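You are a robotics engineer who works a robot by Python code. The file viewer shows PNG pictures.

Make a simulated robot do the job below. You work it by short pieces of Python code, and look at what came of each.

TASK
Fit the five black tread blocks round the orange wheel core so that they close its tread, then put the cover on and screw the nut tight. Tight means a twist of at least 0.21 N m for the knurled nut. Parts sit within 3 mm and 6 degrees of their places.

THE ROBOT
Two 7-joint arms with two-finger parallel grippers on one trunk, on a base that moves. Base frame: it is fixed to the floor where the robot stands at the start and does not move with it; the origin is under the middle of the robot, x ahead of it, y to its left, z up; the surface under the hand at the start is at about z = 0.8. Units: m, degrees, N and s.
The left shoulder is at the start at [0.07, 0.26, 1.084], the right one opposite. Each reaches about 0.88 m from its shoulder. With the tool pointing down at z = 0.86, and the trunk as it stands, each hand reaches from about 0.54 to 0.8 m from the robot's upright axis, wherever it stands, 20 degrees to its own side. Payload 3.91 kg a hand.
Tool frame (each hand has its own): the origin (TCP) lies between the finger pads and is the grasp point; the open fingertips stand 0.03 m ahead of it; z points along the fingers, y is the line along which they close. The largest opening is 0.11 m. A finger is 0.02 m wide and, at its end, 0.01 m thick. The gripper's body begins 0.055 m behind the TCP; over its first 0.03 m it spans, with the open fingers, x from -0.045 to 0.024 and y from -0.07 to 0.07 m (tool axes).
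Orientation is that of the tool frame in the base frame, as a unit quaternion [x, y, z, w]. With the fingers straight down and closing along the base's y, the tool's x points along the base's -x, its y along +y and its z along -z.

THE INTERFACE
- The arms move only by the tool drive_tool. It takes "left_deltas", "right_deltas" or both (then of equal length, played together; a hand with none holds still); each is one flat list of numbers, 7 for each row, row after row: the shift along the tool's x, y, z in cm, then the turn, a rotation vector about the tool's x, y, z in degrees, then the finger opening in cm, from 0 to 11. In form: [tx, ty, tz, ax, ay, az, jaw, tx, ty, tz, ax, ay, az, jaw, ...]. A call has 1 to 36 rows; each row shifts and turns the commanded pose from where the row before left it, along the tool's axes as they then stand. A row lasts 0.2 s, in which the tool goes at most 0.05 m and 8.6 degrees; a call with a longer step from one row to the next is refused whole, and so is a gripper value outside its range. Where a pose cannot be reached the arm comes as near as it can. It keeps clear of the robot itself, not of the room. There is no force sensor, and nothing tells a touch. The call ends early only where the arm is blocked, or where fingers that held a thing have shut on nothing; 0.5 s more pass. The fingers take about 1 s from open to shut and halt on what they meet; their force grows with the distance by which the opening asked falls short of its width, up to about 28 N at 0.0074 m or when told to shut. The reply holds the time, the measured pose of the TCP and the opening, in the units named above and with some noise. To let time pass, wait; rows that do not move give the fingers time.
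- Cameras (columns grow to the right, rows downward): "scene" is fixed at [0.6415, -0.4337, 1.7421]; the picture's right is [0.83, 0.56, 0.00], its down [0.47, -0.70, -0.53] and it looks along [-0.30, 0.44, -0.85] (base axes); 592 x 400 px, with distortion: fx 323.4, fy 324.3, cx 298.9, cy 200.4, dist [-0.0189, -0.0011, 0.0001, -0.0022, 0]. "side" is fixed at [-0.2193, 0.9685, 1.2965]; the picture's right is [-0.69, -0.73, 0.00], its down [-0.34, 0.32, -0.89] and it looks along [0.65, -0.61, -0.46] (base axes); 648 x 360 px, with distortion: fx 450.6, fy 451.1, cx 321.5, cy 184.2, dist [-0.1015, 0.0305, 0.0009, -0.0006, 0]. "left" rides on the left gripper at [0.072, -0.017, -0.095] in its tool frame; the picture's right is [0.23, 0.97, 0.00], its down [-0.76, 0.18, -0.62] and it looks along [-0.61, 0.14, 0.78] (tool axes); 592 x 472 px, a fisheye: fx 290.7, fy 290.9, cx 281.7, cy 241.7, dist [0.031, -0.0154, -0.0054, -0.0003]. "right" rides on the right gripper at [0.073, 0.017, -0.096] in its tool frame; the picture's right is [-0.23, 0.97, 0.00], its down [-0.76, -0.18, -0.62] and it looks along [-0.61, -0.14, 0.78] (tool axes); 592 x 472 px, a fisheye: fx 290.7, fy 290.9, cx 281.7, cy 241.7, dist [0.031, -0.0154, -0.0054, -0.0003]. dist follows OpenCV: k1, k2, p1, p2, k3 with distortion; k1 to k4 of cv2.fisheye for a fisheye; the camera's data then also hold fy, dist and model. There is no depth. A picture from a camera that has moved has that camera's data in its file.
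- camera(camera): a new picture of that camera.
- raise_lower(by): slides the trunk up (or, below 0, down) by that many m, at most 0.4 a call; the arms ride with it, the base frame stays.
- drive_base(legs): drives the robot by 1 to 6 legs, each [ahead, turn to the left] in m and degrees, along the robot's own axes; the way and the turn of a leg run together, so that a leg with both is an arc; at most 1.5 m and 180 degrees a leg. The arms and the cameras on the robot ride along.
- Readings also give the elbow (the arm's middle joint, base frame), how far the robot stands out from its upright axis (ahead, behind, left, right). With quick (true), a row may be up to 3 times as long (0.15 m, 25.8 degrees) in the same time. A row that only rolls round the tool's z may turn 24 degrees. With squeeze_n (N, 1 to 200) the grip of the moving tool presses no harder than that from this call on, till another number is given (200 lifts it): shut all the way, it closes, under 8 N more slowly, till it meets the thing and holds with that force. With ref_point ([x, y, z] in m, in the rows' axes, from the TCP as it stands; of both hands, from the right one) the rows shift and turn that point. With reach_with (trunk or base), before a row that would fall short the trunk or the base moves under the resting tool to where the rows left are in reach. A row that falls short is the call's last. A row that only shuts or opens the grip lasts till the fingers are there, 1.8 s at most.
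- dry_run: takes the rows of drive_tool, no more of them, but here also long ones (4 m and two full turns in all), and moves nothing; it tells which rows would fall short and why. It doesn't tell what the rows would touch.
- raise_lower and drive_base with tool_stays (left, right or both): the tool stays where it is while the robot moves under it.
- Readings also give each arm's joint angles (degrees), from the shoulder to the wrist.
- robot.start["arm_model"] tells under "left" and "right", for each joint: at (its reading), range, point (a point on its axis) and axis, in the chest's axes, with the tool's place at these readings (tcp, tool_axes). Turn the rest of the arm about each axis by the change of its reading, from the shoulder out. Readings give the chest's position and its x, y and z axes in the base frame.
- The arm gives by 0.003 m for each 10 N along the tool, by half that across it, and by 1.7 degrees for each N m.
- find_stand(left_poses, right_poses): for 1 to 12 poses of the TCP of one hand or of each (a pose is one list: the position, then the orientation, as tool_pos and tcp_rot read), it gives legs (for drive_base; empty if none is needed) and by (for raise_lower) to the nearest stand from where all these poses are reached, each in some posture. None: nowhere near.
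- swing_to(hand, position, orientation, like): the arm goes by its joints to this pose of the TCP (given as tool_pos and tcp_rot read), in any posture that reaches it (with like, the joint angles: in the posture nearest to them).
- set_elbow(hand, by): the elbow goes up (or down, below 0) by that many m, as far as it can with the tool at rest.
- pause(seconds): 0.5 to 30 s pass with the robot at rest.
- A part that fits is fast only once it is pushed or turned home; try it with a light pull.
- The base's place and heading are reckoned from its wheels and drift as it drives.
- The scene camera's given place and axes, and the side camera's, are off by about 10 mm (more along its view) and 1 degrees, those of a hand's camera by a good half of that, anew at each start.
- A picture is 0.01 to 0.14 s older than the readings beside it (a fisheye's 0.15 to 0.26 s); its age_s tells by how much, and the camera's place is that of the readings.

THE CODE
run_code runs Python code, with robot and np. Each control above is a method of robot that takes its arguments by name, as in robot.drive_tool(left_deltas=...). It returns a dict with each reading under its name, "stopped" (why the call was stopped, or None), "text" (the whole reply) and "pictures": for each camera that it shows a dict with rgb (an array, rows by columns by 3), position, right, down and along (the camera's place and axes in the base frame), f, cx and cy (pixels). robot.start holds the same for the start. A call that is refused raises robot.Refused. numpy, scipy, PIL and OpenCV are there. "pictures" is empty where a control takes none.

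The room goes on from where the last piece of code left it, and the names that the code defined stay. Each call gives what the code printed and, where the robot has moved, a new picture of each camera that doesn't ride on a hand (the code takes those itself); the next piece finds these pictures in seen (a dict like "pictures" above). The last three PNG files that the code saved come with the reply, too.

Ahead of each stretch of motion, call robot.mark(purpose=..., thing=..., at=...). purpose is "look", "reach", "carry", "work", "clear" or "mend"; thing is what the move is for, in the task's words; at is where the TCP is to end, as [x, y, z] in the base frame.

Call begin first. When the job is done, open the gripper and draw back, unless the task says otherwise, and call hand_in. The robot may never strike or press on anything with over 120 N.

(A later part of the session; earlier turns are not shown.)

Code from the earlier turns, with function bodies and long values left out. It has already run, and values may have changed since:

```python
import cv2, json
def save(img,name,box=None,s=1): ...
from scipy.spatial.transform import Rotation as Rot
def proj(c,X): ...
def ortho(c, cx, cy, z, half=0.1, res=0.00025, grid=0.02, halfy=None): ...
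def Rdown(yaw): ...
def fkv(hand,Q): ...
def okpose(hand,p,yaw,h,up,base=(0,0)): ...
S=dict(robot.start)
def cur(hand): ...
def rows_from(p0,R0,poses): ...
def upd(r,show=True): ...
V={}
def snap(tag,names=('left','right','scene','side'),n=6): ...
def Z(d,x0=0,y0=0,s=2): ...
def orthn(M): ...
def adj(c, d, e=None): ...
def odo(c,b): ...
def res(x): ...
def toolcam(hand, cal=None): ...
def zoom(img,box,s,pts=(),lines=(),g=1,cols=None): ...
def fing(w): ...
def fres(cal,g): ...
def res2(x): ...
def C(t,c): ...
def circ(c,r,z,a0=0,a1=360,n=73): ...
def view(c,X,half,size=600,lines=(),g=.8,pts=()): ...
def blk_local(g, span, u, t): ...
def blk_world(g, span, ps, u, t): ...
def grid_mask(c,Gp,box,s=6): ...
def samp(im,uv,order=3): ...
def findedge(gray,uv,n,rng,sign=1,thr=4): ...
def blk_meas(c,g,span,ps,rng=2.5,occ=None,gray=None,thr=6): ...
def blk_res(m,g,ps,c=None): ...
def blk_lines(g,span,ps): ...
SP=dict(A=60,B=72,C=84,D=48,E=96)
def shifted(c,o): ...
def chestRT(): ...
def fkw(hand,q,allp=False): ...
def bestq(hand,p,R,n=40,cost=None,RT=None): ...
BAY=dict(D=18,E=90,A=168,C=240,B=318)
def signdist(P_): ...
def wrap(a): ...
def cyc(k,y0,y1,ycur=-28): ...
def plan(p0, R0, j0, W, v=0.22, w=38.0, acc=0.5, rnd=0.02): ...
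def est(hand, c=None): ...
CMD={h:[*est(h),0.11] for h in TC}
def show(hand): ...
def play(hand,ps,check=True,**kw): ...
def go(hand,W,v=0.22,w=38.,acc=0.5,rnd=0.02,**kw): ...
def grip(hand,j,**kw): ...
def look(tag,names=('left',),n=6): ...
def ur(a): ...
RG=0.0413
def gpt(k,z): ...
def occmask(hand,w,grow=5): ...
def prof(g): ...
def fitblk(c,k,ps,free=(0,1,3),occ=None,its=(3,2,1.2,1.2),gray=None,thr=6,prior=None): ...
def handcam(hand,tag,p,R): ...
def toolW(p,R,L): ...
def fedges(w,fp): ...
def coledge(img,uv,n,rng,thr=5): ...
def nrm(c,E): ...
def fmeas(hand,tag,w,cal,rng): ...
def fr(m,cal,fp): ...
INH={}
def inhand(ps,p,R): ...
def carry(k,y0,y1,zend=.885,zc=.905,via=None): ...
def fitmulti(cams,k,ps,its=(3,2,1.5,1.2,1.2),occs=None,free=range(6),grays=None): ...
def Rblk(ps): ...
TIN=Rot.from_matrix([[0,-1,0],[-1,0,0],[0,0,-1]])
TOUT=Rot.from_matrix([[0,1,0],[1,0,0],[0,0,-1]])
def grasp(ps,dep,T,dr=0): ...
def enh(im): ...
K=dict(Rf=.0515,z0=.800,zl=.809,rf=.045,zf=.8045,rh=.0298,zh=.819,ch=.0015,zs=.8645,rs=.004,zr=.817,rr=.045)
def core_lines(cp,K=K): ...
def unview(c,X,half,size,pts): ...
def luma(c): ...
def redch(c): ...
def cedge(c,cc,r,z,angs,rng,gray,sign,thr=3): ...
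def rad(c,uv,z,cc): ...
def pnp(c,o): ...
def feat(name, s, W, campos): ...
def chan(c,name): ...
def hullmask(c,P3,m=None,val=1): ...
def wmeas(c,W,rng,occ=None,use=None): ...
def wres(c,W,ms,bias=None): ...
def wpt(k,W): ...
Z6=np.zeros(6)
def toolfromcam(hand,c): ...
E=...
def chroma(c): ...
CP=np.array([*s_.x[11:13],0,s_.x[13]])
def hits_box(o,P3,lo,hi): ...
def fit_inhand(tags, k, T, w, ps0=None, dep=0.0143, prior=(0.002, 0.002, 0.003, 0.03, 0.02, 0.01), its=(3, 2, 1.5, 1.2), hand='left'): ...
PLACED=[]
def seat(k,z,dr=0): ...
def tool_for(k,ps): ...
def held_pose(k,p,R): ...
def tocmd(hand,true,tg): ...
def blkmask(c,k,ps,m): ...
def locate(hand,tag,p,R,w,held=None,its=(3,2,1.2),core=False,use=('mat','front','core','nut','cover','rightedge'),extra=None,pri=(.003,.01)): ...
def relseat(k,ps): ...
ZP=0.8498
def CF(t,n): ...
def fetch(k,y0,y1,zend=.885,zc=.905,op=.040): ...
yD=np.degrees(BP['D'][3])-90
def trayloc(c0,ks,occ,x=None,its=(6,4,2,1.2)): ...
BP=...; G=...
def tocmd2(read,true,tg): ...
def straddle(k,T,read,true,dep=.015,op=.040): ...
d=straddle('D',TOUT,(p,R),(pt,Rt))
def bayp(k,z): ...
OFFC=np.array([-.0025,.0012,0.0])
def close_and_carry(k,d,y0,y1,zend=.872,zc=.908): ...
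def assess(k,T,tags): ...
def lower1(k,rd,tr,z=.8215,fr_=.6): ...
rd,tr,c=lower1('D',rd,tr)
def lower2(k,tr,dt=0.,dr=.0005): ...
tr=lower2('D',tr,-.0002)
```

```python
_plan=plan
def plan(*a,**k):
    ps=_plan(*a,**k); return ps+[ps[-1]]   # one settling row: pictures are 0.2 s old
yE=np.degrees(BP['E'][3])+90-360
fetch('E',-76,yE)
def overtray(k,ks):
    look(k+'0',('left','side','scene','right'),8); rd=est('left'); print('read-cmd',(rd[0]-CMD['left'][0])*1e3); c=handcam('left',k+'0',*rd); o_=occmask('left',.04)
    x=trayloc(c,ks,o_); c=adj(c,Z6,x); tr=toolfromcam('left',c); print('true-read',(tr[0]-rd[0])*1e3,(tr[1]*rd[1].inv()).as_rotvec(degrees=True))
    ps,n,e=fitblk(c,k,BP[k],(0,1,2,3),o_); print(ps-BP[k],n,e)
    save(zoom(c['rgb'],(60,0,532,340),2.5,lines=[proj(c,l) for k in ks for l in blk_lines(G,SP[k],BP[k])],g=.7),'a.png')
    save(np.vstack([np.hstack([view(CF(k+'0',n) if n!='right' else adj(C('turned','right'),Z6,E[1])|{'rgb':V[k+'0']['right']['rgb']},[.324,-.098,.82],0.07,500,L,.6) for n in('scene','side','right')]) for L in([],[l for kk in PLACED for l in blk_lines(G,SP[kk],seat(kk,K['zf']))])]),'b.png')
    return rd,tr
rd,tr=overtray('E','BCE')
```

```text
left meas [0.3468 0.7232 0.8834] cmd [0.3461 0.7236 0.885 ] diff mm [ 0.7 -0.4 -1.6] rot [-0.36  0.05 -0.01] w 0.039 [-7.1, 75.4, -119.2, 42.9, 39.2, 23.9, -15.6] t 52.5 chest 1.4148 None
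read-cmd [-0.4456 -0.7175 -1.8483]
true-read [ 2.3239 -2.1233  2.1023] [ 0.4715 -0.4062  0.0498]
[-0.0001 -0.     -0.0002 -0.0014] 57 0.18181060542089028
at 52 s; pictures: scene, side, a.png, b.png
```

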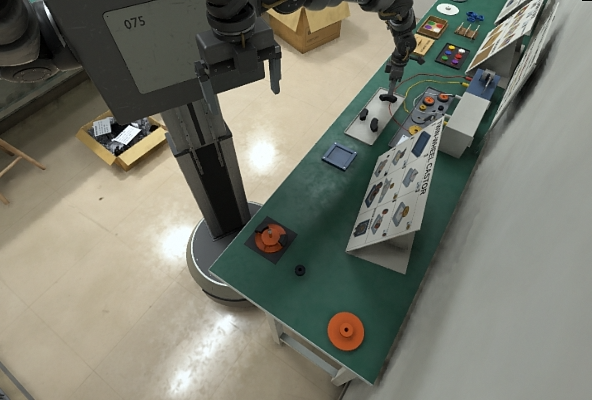

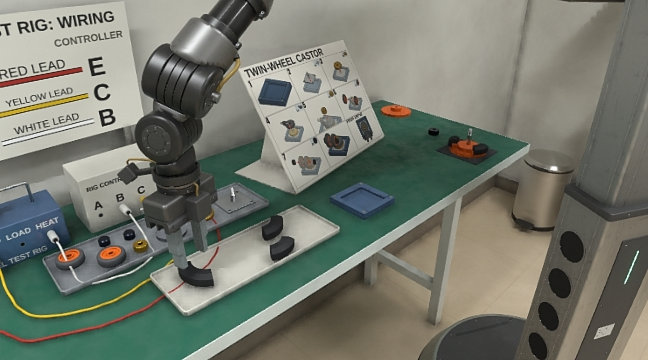

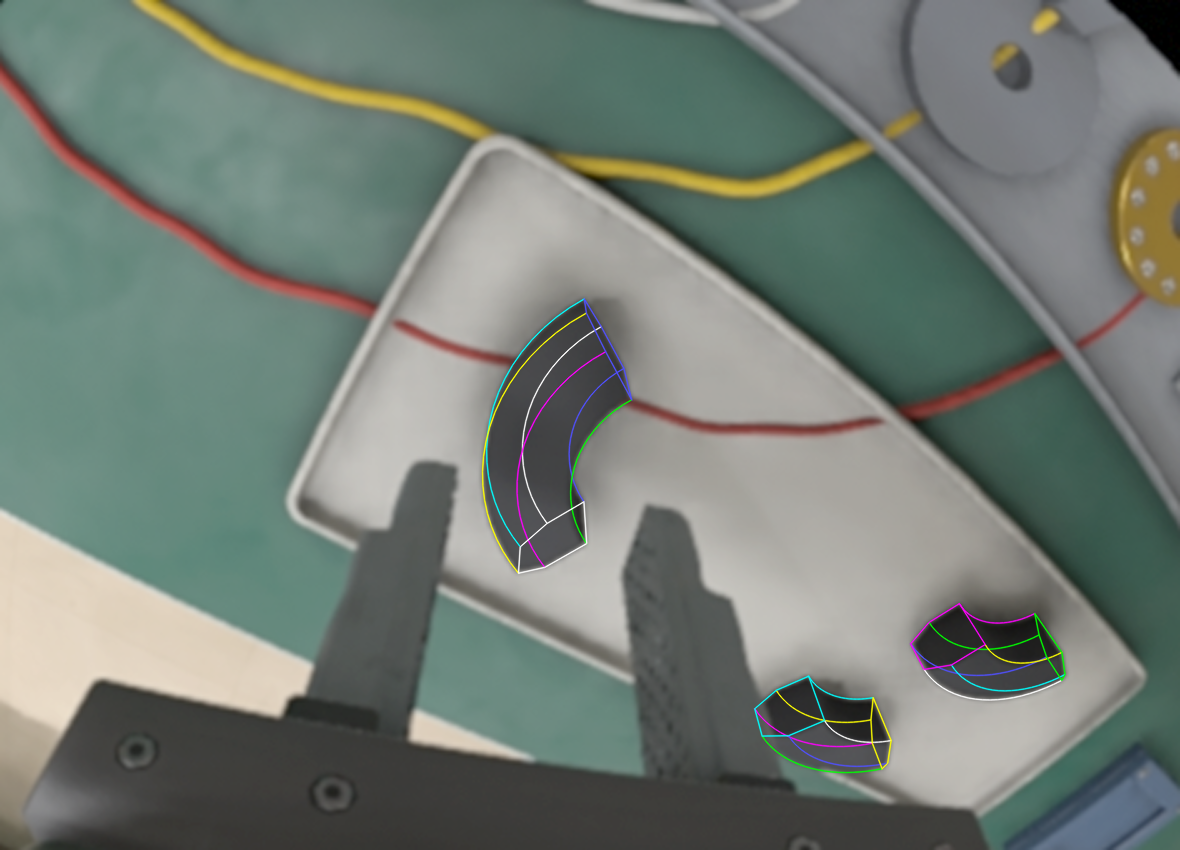

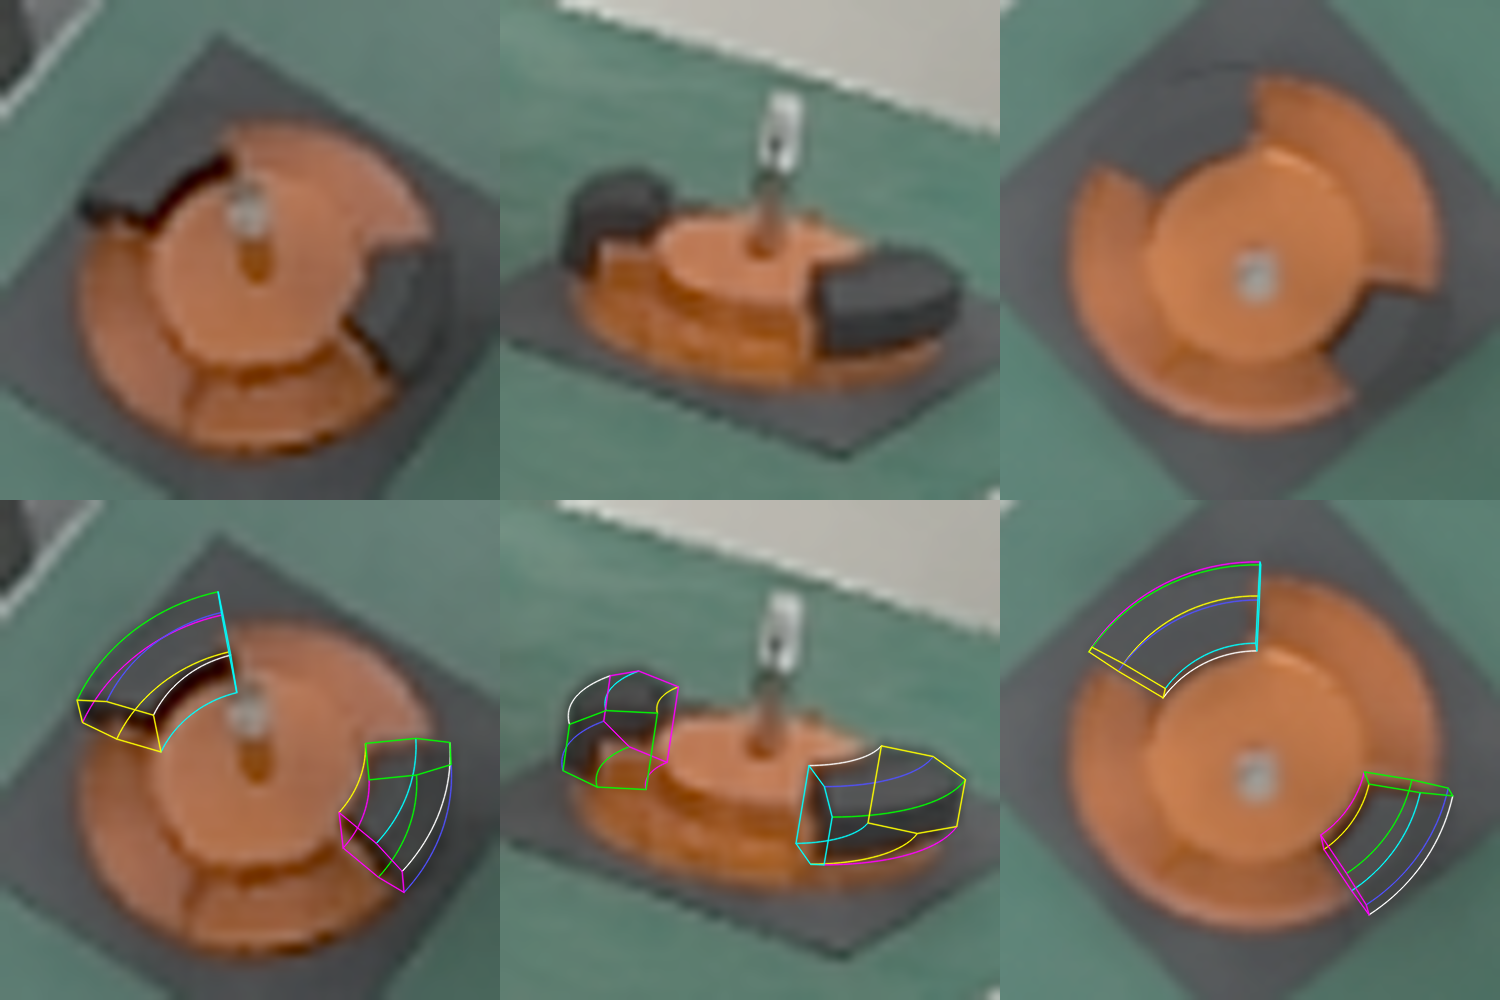

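```python
def take(k,T,tr,y0,y1):
    d=straddle(k,T,CMD['left'][:2],tr,dep=.0145)
    assert np.linalg.norm(d)<.004
    close_and_carry(k,d*.7 if np.linalg.norm(d)>.0008 else d*0,y0,y1)
    return assess(k,T,[k+'2',k+'3'])
rd,tr,c=take('E',TIN,tr,yE,BAY['E']+np.degrees(CP[3])+90-360)
```

```text
left meas [0.345  0.7263 0.8392] cmd [0.3442 0.7264 0.8404] diff mm [ 0.8 -0.1 -1.2] rot [-0.18 -0.31  0.13] w 0.039 [-18.6, 62.9, -102.4, 19.6, 36.9, 34.8, -12.8] t 54.0 chest 1.4148 None
offset mm (radial,tang,up) [ 0.21 -0.52  1.71] yaw -0.27 50 0.2
left meas [0.3441 0.7265 0.8395] cmd [0.3445 0.7267 0.8416] diff mm [-0.4 -0.2 -2.1] rot [-0.18 -0.31  0.13] w 0.0242 [-18.2, 63.2, -103.7, 20.0, 37.5, 34.1, -12.0] t 54.6 chest 1.4148 None
left meas [ 0.3252 -0.0574  0.8708] cmd [ 0.3228 -0.0562  0.872 ] diff mm [ 2.4 -1.2 -1.2] rot [ 0.11 -0.   -0.12] w 0.024 [60.3, 12.1, -114.6, 104.0, -66.5, -35.4, 26.9] t 60.4 chest 1.4149 None
in hand mm [0.27 0.1  2.67] deg [-0.   -0.09  0.05] [32] rms 0.35 [0.0707 0.1497 0.2235 0.1471 0.29   0.2201]
in hand mm [0.24 0.38 2.48] deg [-0.11  0.12  0.03] [32, 28] rms 0.34 [0.0729 0.1576 0.2261 0.1557 0.2664 0.2125]
located [ 0.3286 -0.0584  0.8725] d mm [ 1.31 -0.28  1.95] deg [-0.1   0.08 -0.07] core mm [0.22 0.17] [('mat', 43, 0.24), ('front', 27, 0.3), ('rightedge', 4, 0.76), ('core', 26, 0.35), ('nut', 12, 0.41)]
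radial -0.64 tang -2.96 up 29.43 mm, yaw -0.27 tilt 0.14 0.00 cmd-read [-2.0193  0.7096  1.4087]
at 60 s; pictures: scene, side, a.png, b.png
```

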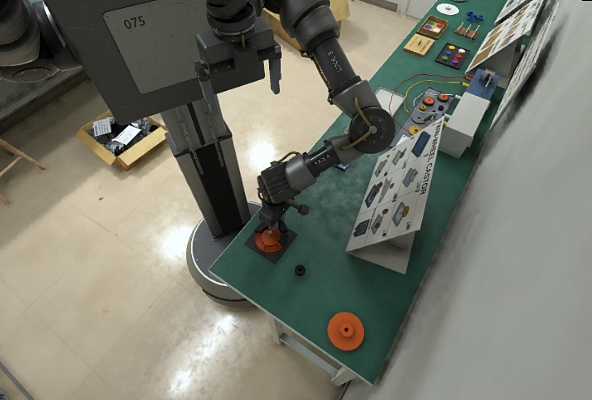

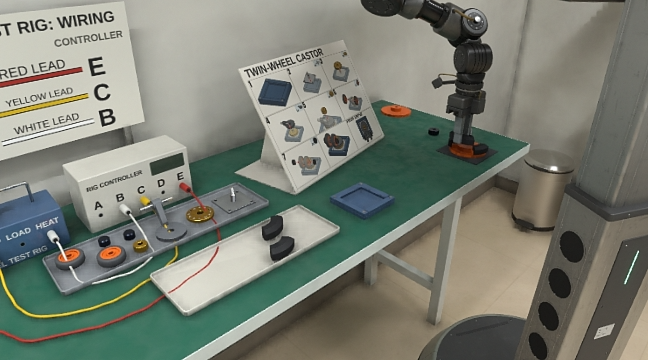

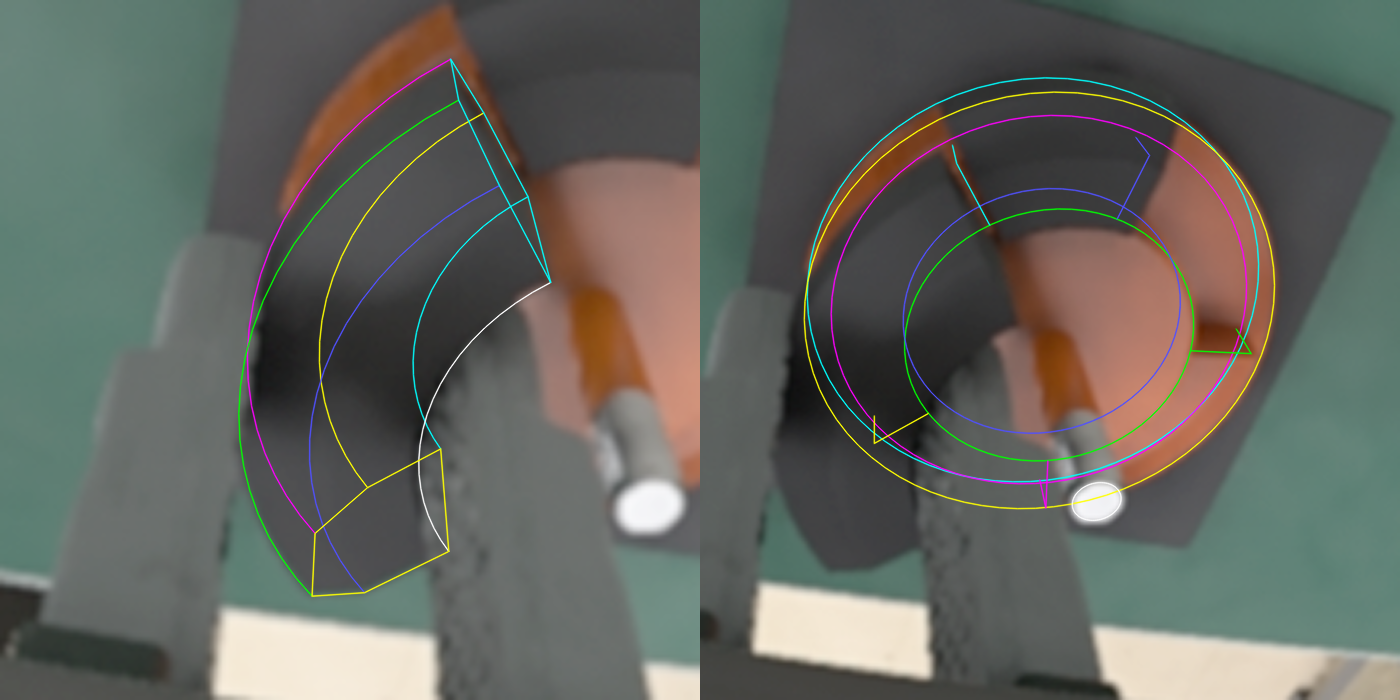

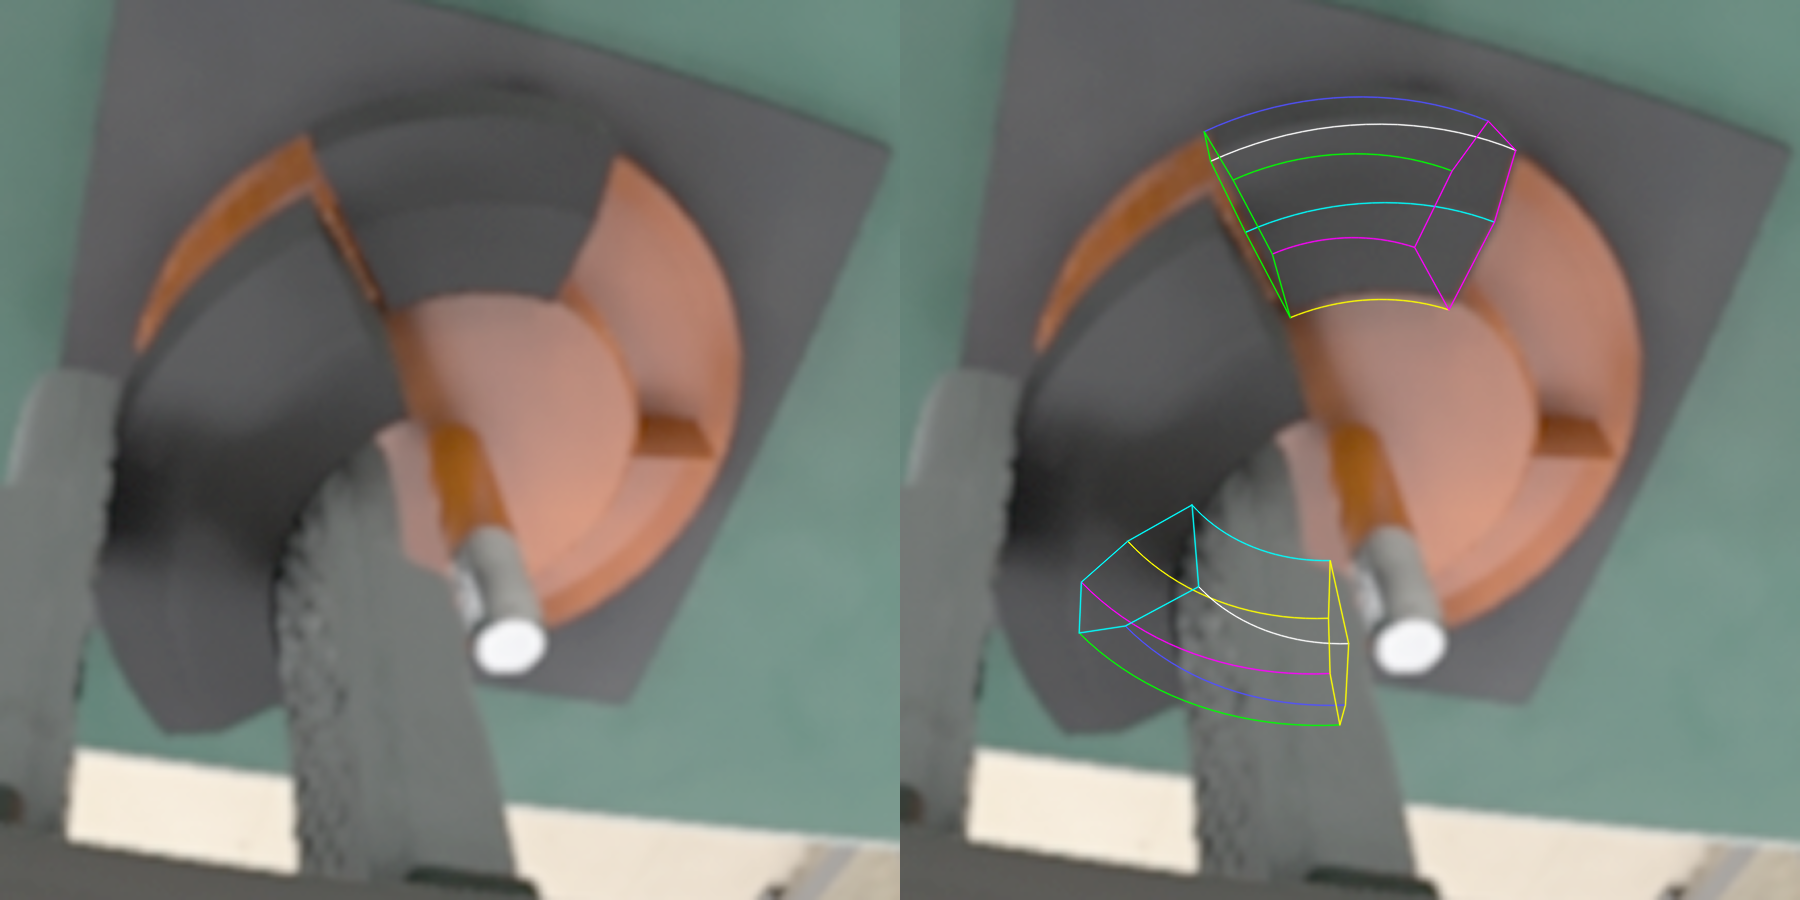

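```python
def lower1(k,rd,tr,z=.8215,fr_=.3):
    tg=tool_for(k,seat(k,z,.0003)); q=tocmd2(rd,tr,tg); q1=tocmd('left',tr,tg); q=(fr_*q[0]+(1-fr_)*q1[0],q1[1]); p0=CMD['left'][0]
    go('left',[(np.array([*q[0][:2],p0[2]-.005]),q[1],0),(*q,0)],v=.03,acc=.08,rnd=.002)
    look(k+'4',('left',),8); pt,Rt,c=locate('left',k+'4',*tg,S['left_width'],k,core=True); hp=held_pose(k,pt,Rt); rd=est('left'); print(relseat(k,hp),'cmd-read',(CMD['left'][0]-rd[0])*1e3)
    save(np.hstack([view(c,seat(k,.815)[:3],0.055,800,L,.7) for L in([],core_lines(CP)+blk_lines(G,SP[k],hp))]),'a.png')
    return rd,(pt,Rt),c
rd,tr,c=lower1('E',rd,tr)
```

```text
left meas [ 0.322  -0.0549  0.8549] cmd [ 0.3203 -0.0554  0.8564] diff mm [ 1.7  0.5 -1.5] rot [0.12 0.02 0.07] w 0.024 [58.5, 12.1, -115.2, 101.4, -64.3, -36.3, 24.6] t 61.7 chest 1.4149 None
located [ 0.3252 -0.0576  0.8559] d mm [-0.35 -0.18 -1.47] deg [-0.13  0.15  0.18] core mm [0.06 0.15] [('mat', 37, 0.25), ('front', 11, 0.18), ('rightedge', 5, 0.57), ('core', 24, 0.26), ('nut', 10, 0.46)]
radial 0.02 tang 0.43 up 12.78 mm, yaw 0.18 tilt 0.14 0.13 cmd-read [-1.2497 -0.7408  0.7339]
at 62 s; pictures: scene, side, a.png
```

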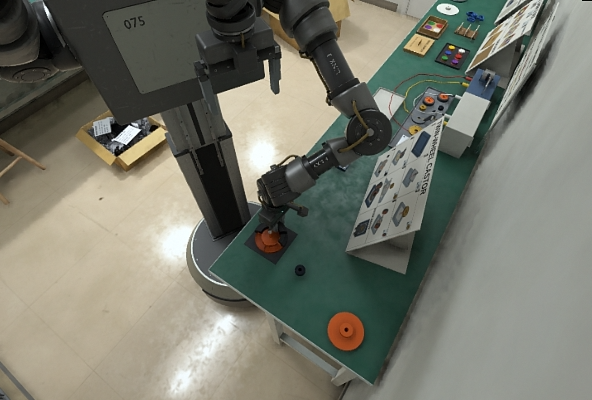

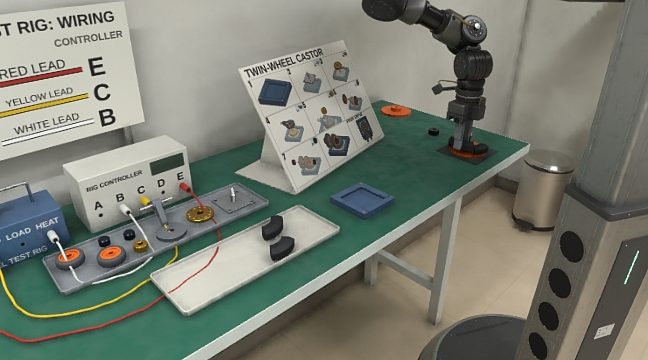

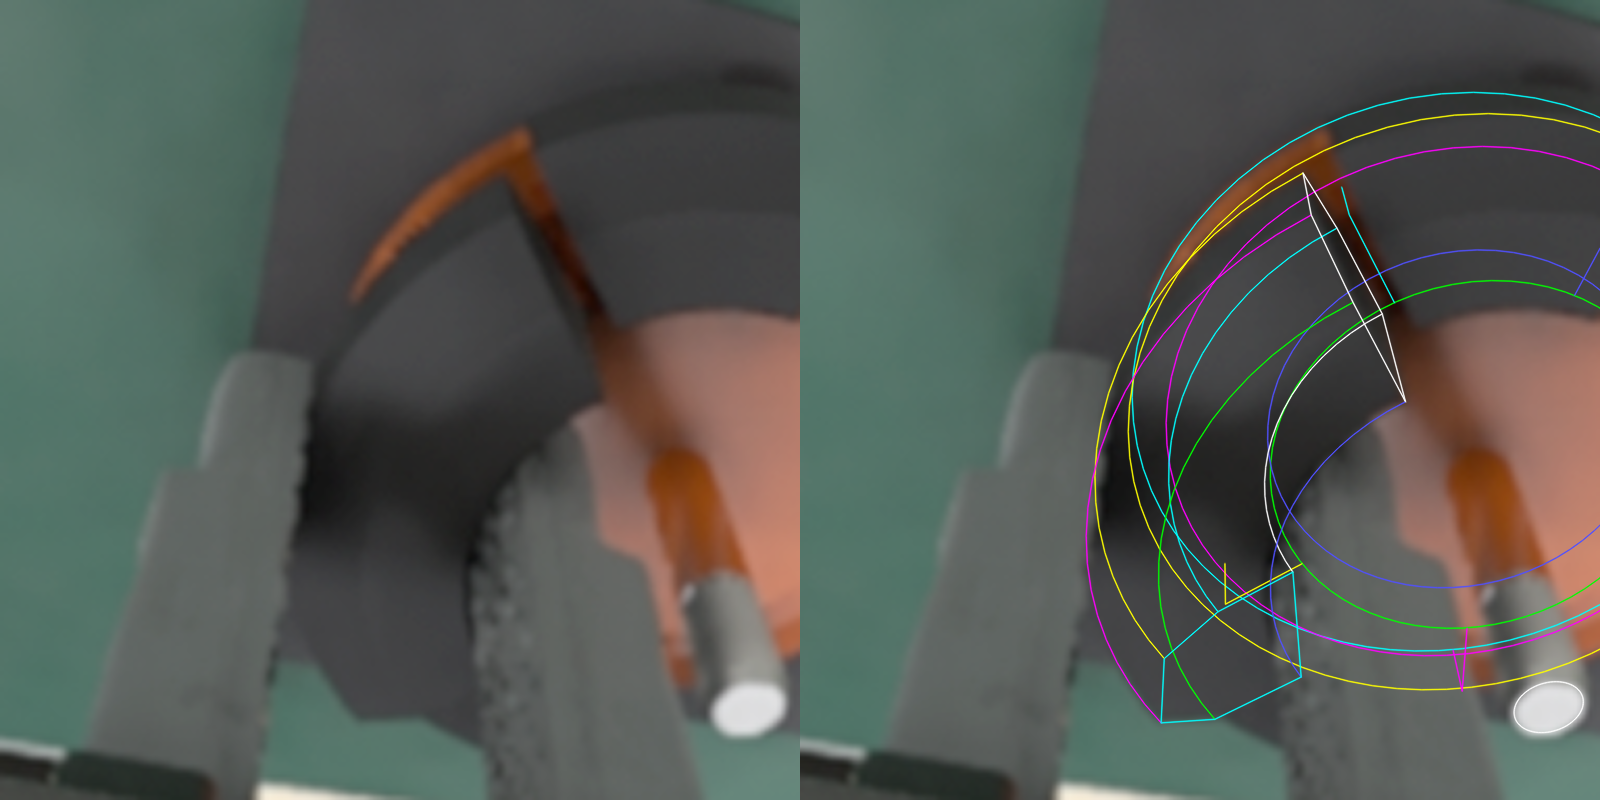

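```python
tr=lower2('E',tr,0.,.0003)
```

```text
left meas [ 0.3213 -0.0554  0.8521] cmd [ 0.3207 -0.0552  0.8503] diff mm [ 0.6 -0.2  1.8] rot [-0.13 -0.17  0.02] w 0.0241 [58.0, 12.0, -115.4, 100.7, -63.6, -36.8, 23.6] t 62.8 chest 1.4156 None
located [ 0.3248 -0.057   0.8508] d mm [-0.74  0.4   1.02] deg [-0.17 -0.04  0.24] core mm [0.13 0.13] [('mat', 37, 0.21), ('front', 6, 0.39), ('core', 22, 0.25), ('nut', 9, 0.32)]
radial 0.57 tang 0.71 up 7.71 mm, yaw 0.24 tilt -0.05 0.17
left meas [ 0.3212 -0.055   0.8521] cmd [ 0.3207 -0.0552  0.8503] diff mm [0.5 0.2 1.8] rot [-0.13 -0.06  0.02] w 0.0326 [58.0, 12.2, -115.4, 100.8, -63.5, -36.8, 23.4] t 63.5 chest 1.4155 None
located [ 0.3248 -0.0562  0.8511] d mm [0.03 0.76 0.24] deg [-0.25 -0.04 -0.28] core mm [-0.18 -0.13] [('mat', 38, 0.47), ('front', 8, 0.28), ('rightedge', 10, 0.39), ('core', 19, 0.22), ('nut', 9, 0.3)]
at 63 s; pictures: scene, side, a.png
```

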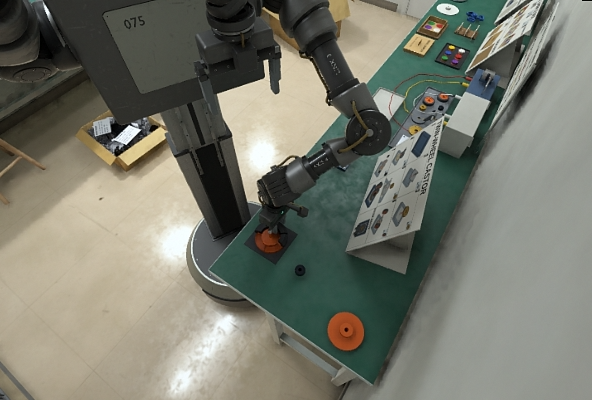

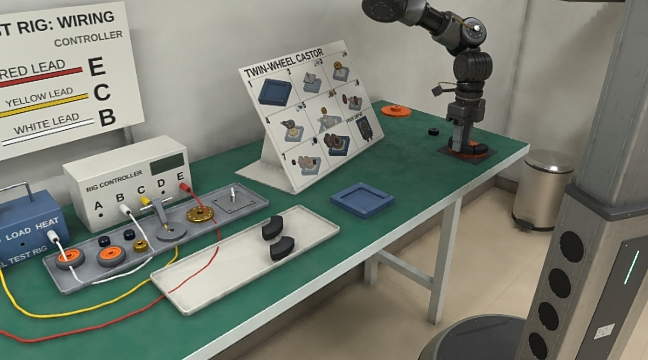

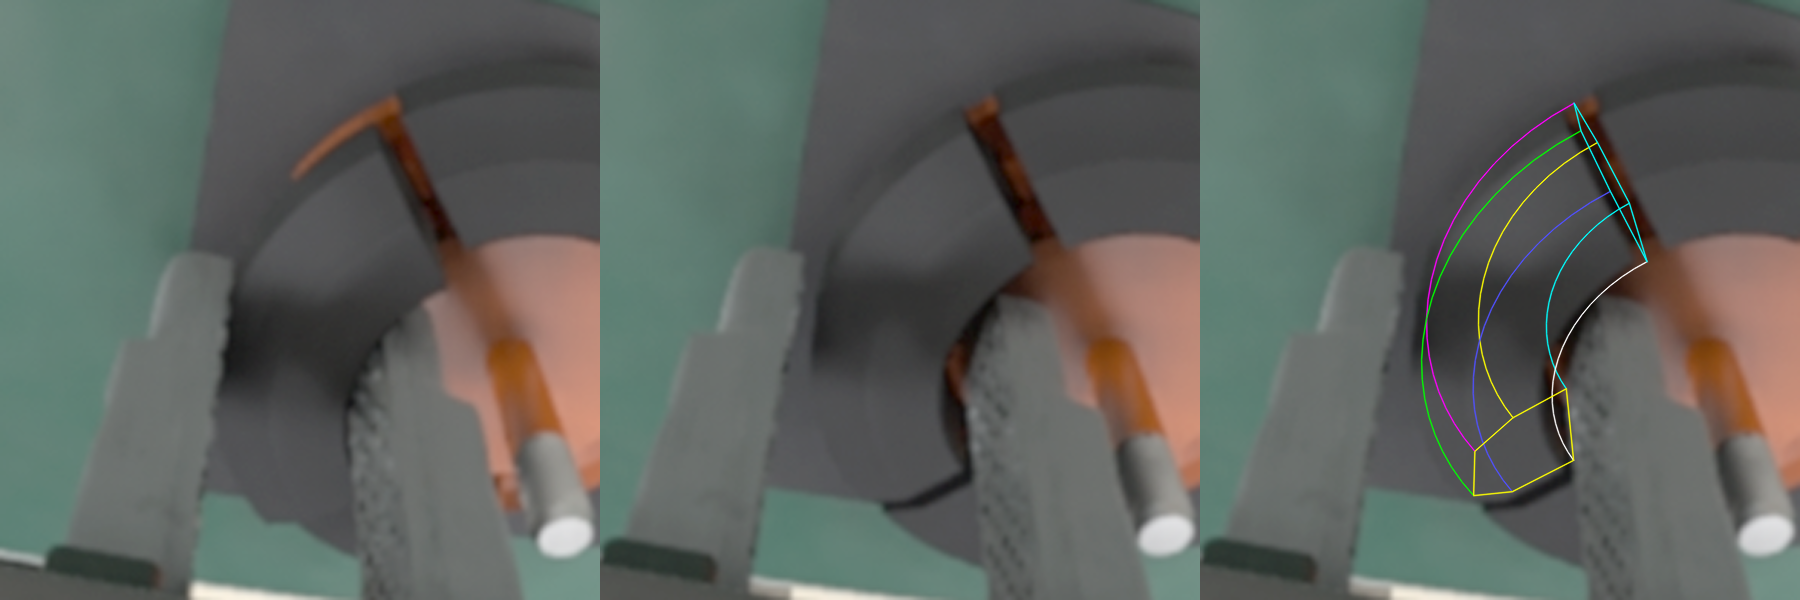

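```python
pt,Rt,c6=locate('left','E6',np.array([.3248,-.057,.8508]),tr[1],.033,None,core=True,use=('mat','front','core','nut'),its=(1.5,1.2))
def dark(im,lo=8,hi=70): return np.clip((im.astype(float)-lo)/(hi-lo)*255,0,255).astype(np.uint8)
cd=dict(c6,rgb=dark(c6['rgb']))
save(np.hstack([view(cd,seat('E',.815)[:3]+[0,-.01,0],0.06,900,L,1) for L in([],[l for k in 'EDA' for i,l in enumerate(blk_lines(G,SP[k],seat(k,K['zf']))) if i>=3])]),'a.png')
o=ortho(cd,CP[0],CP[1],K['zf']+G[2],.065,.00013,0)
for r_ in(G[0],G[1]-G[3]): cv2.circle(o,(500,500),int(r_/.00013),(0,255,255),1,cv2.LINE_AA)
save(o,'b.png')
```

```text
located [ 0.3246 -0.0566  0.8507] d mm [-0.19  0.37 -0.11] deg [ 0.3  -0.28 -0.01] core mm [0.22 0.3 ] [('mat', 41, 0.29), ('front', 5, 0.63), ('core', 18, 0.06), ('nut', 9, 0.32)]
at 63 s; pictures: a.png, b.png
```

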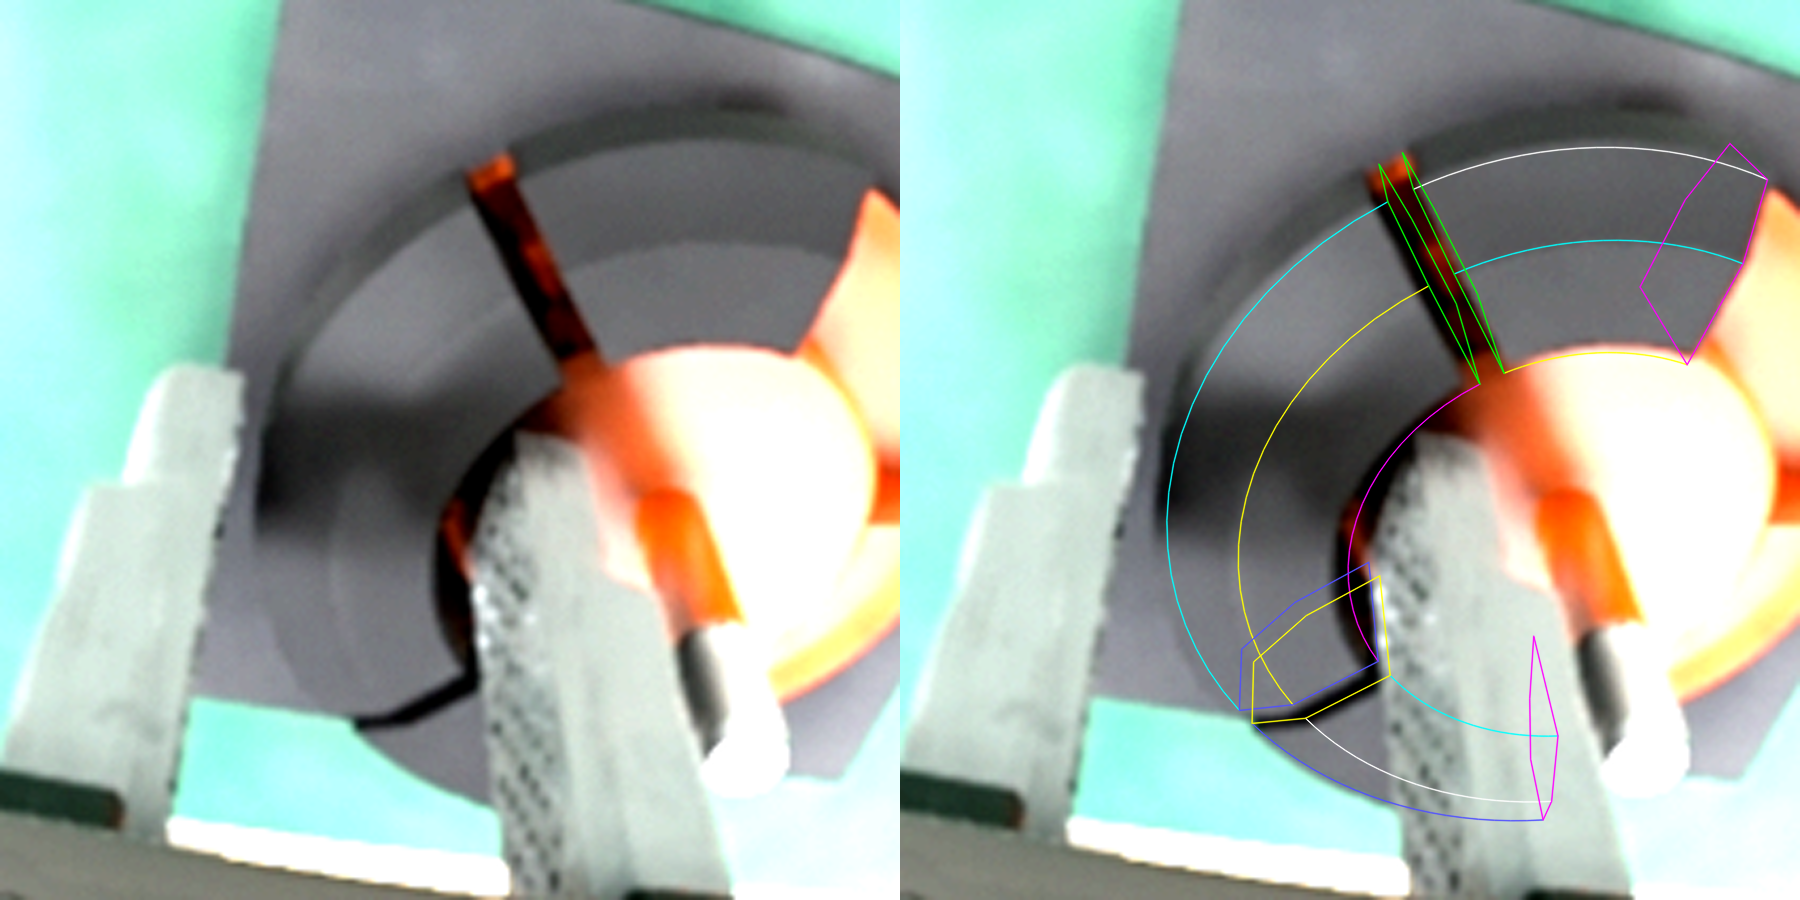

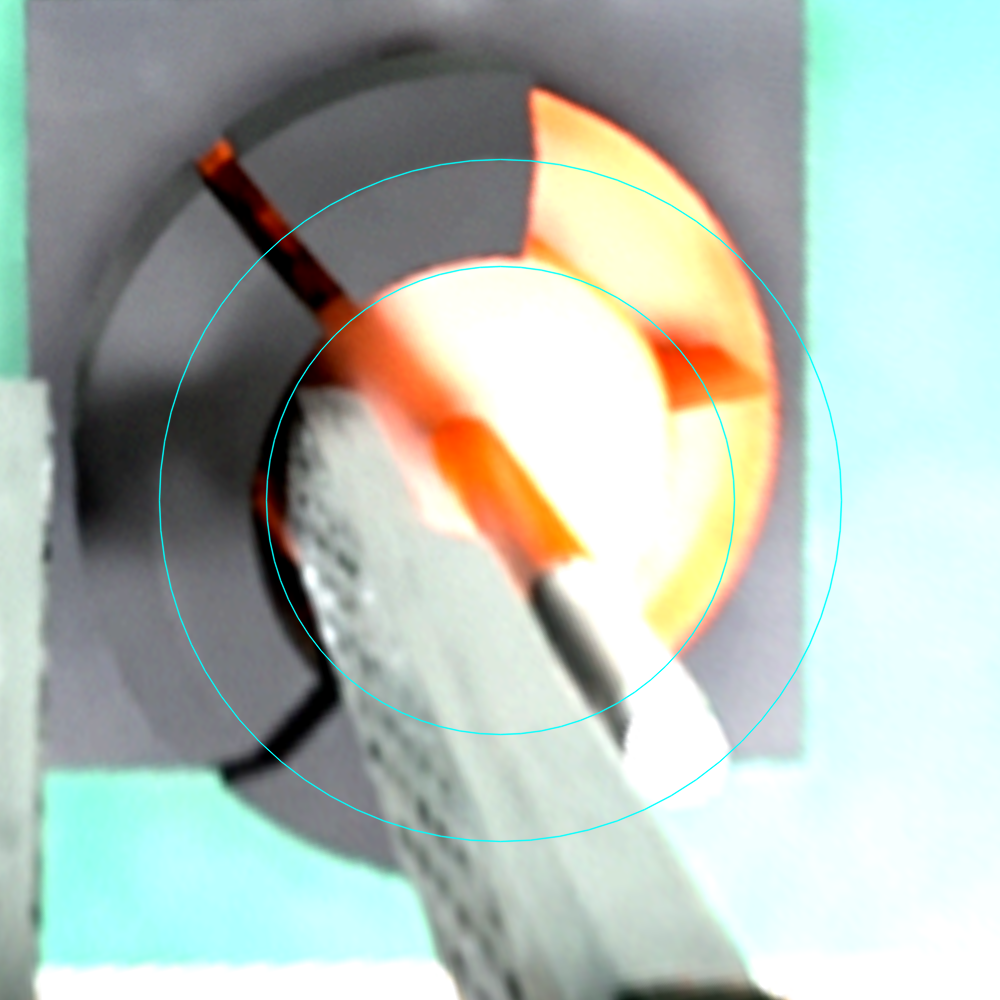

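```python
u=ur(seat('E',0)[3]); p,R=CMD['left'][:2]
robot.mark(purpose='work',thing='tread block (96 degree arc), pressed home against the hub',at=list(map(float,p-.0028*u)))
play('left',[(p-.0012*u,R,.0295),(p-.0028*u,R,.0295),(p-.0028*u,R,.0295)],False)
look('E7'); pt,Rt,c7=locate('left','E7',pt-.0028*u,Rt,.0295,None,core=True,use=('mat','front','core','nut'))
cd=dict(c7,rgb=dark(c7['rgb'])); o=ortho(cd,CP[0],CP[1],K['zf']+G[2],.065,.00013,0)
for r_ in(G[0],G[1]-G[3]): cv2.circle(o,(500,500),int(r_/.00013),(0,255,255),1,cv2.LINE_AA)
save(o,'c.png')
def fetch(k,y0,y1,zend=.885,zc=.905,op=.040,first=None):
    p=CMD['left'][0]; g=gpt(k,zc); j=CMD['left'][2]; W=[]
    if first is not None: p=p+first; W=[(p,CMD['left'][1],j)]
    W+=[(np.array([p[0],p[1],zc-.002]),CMD['left'][1],j),(np.array([p[0]+.002,p[1]+.02,zc+.003]),Rdown(y0),j),(np.array([.35,.2,zc]),Rdown(y0+(y1-y0)*(.2-p[1])/(g[1]-p[1])),op),(g,Rdown(y1),op),(gpt(k,zend),Rdown(y1),op)]
    robot.mark(purpose='reach',thing='tread block (%d degree arc)'%SP[k],at=list(map(float,gpt(k,.842))))
    return play('left',plan(*CMD['left'],W,.21,40,.3,.012))
yC=np.degrees(BP['C'][3])-90-360
fetch('C',-184,yC,first=.002*u+[0,0,.002])
rd,tr=overtray('C','BC')
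```

```text
left meas [ 0.3212 -0.0573  0.8512] cmd [ 0.3206 -0.058   0.8503] diff mm [0.6 0.7 0.9] rot [-0.13  0.17 -0.33] w 0.0289 [58.1, 11.9, -115.3, 100.4, -63.5, -36.4, 23.1] t 64.2 chest 1.4154 None
located [ 0.3248 -0.058   0.8508] d mm [0.28 1.47 0.15] deg [-0.07  0.26 -0.2 ] core mm [0.1  0.15] [('mat', 41, 0.24), ('front', 7, 0.38), ('core', 19, 0.23), ('nut', 8, 0.49)]
left meas [0.3678 0.5355 0.8826] cmd [0.3685 0.5357 0.885 ] diff mm [-0.7 -0.2 -2.4] rot [ 0.13 -0.22 -0.06] w 0.041 [36.9, 90.3, -125.7, 94.9, -1.0, -4.7, -126.4] t 68.5 chest 1.4136 None
read-cmd [-0.781  -0.0243 -2.2974]
true-read [ 0.9574 -4.037   1.1105] [-0.1836 -0.2015 -0.1264]
[-0.      0.0001 -0.     -0.0042] 52 0.19178847270448376
at 69 s; pictures: scene, side, c.png, a.png, b.png
```

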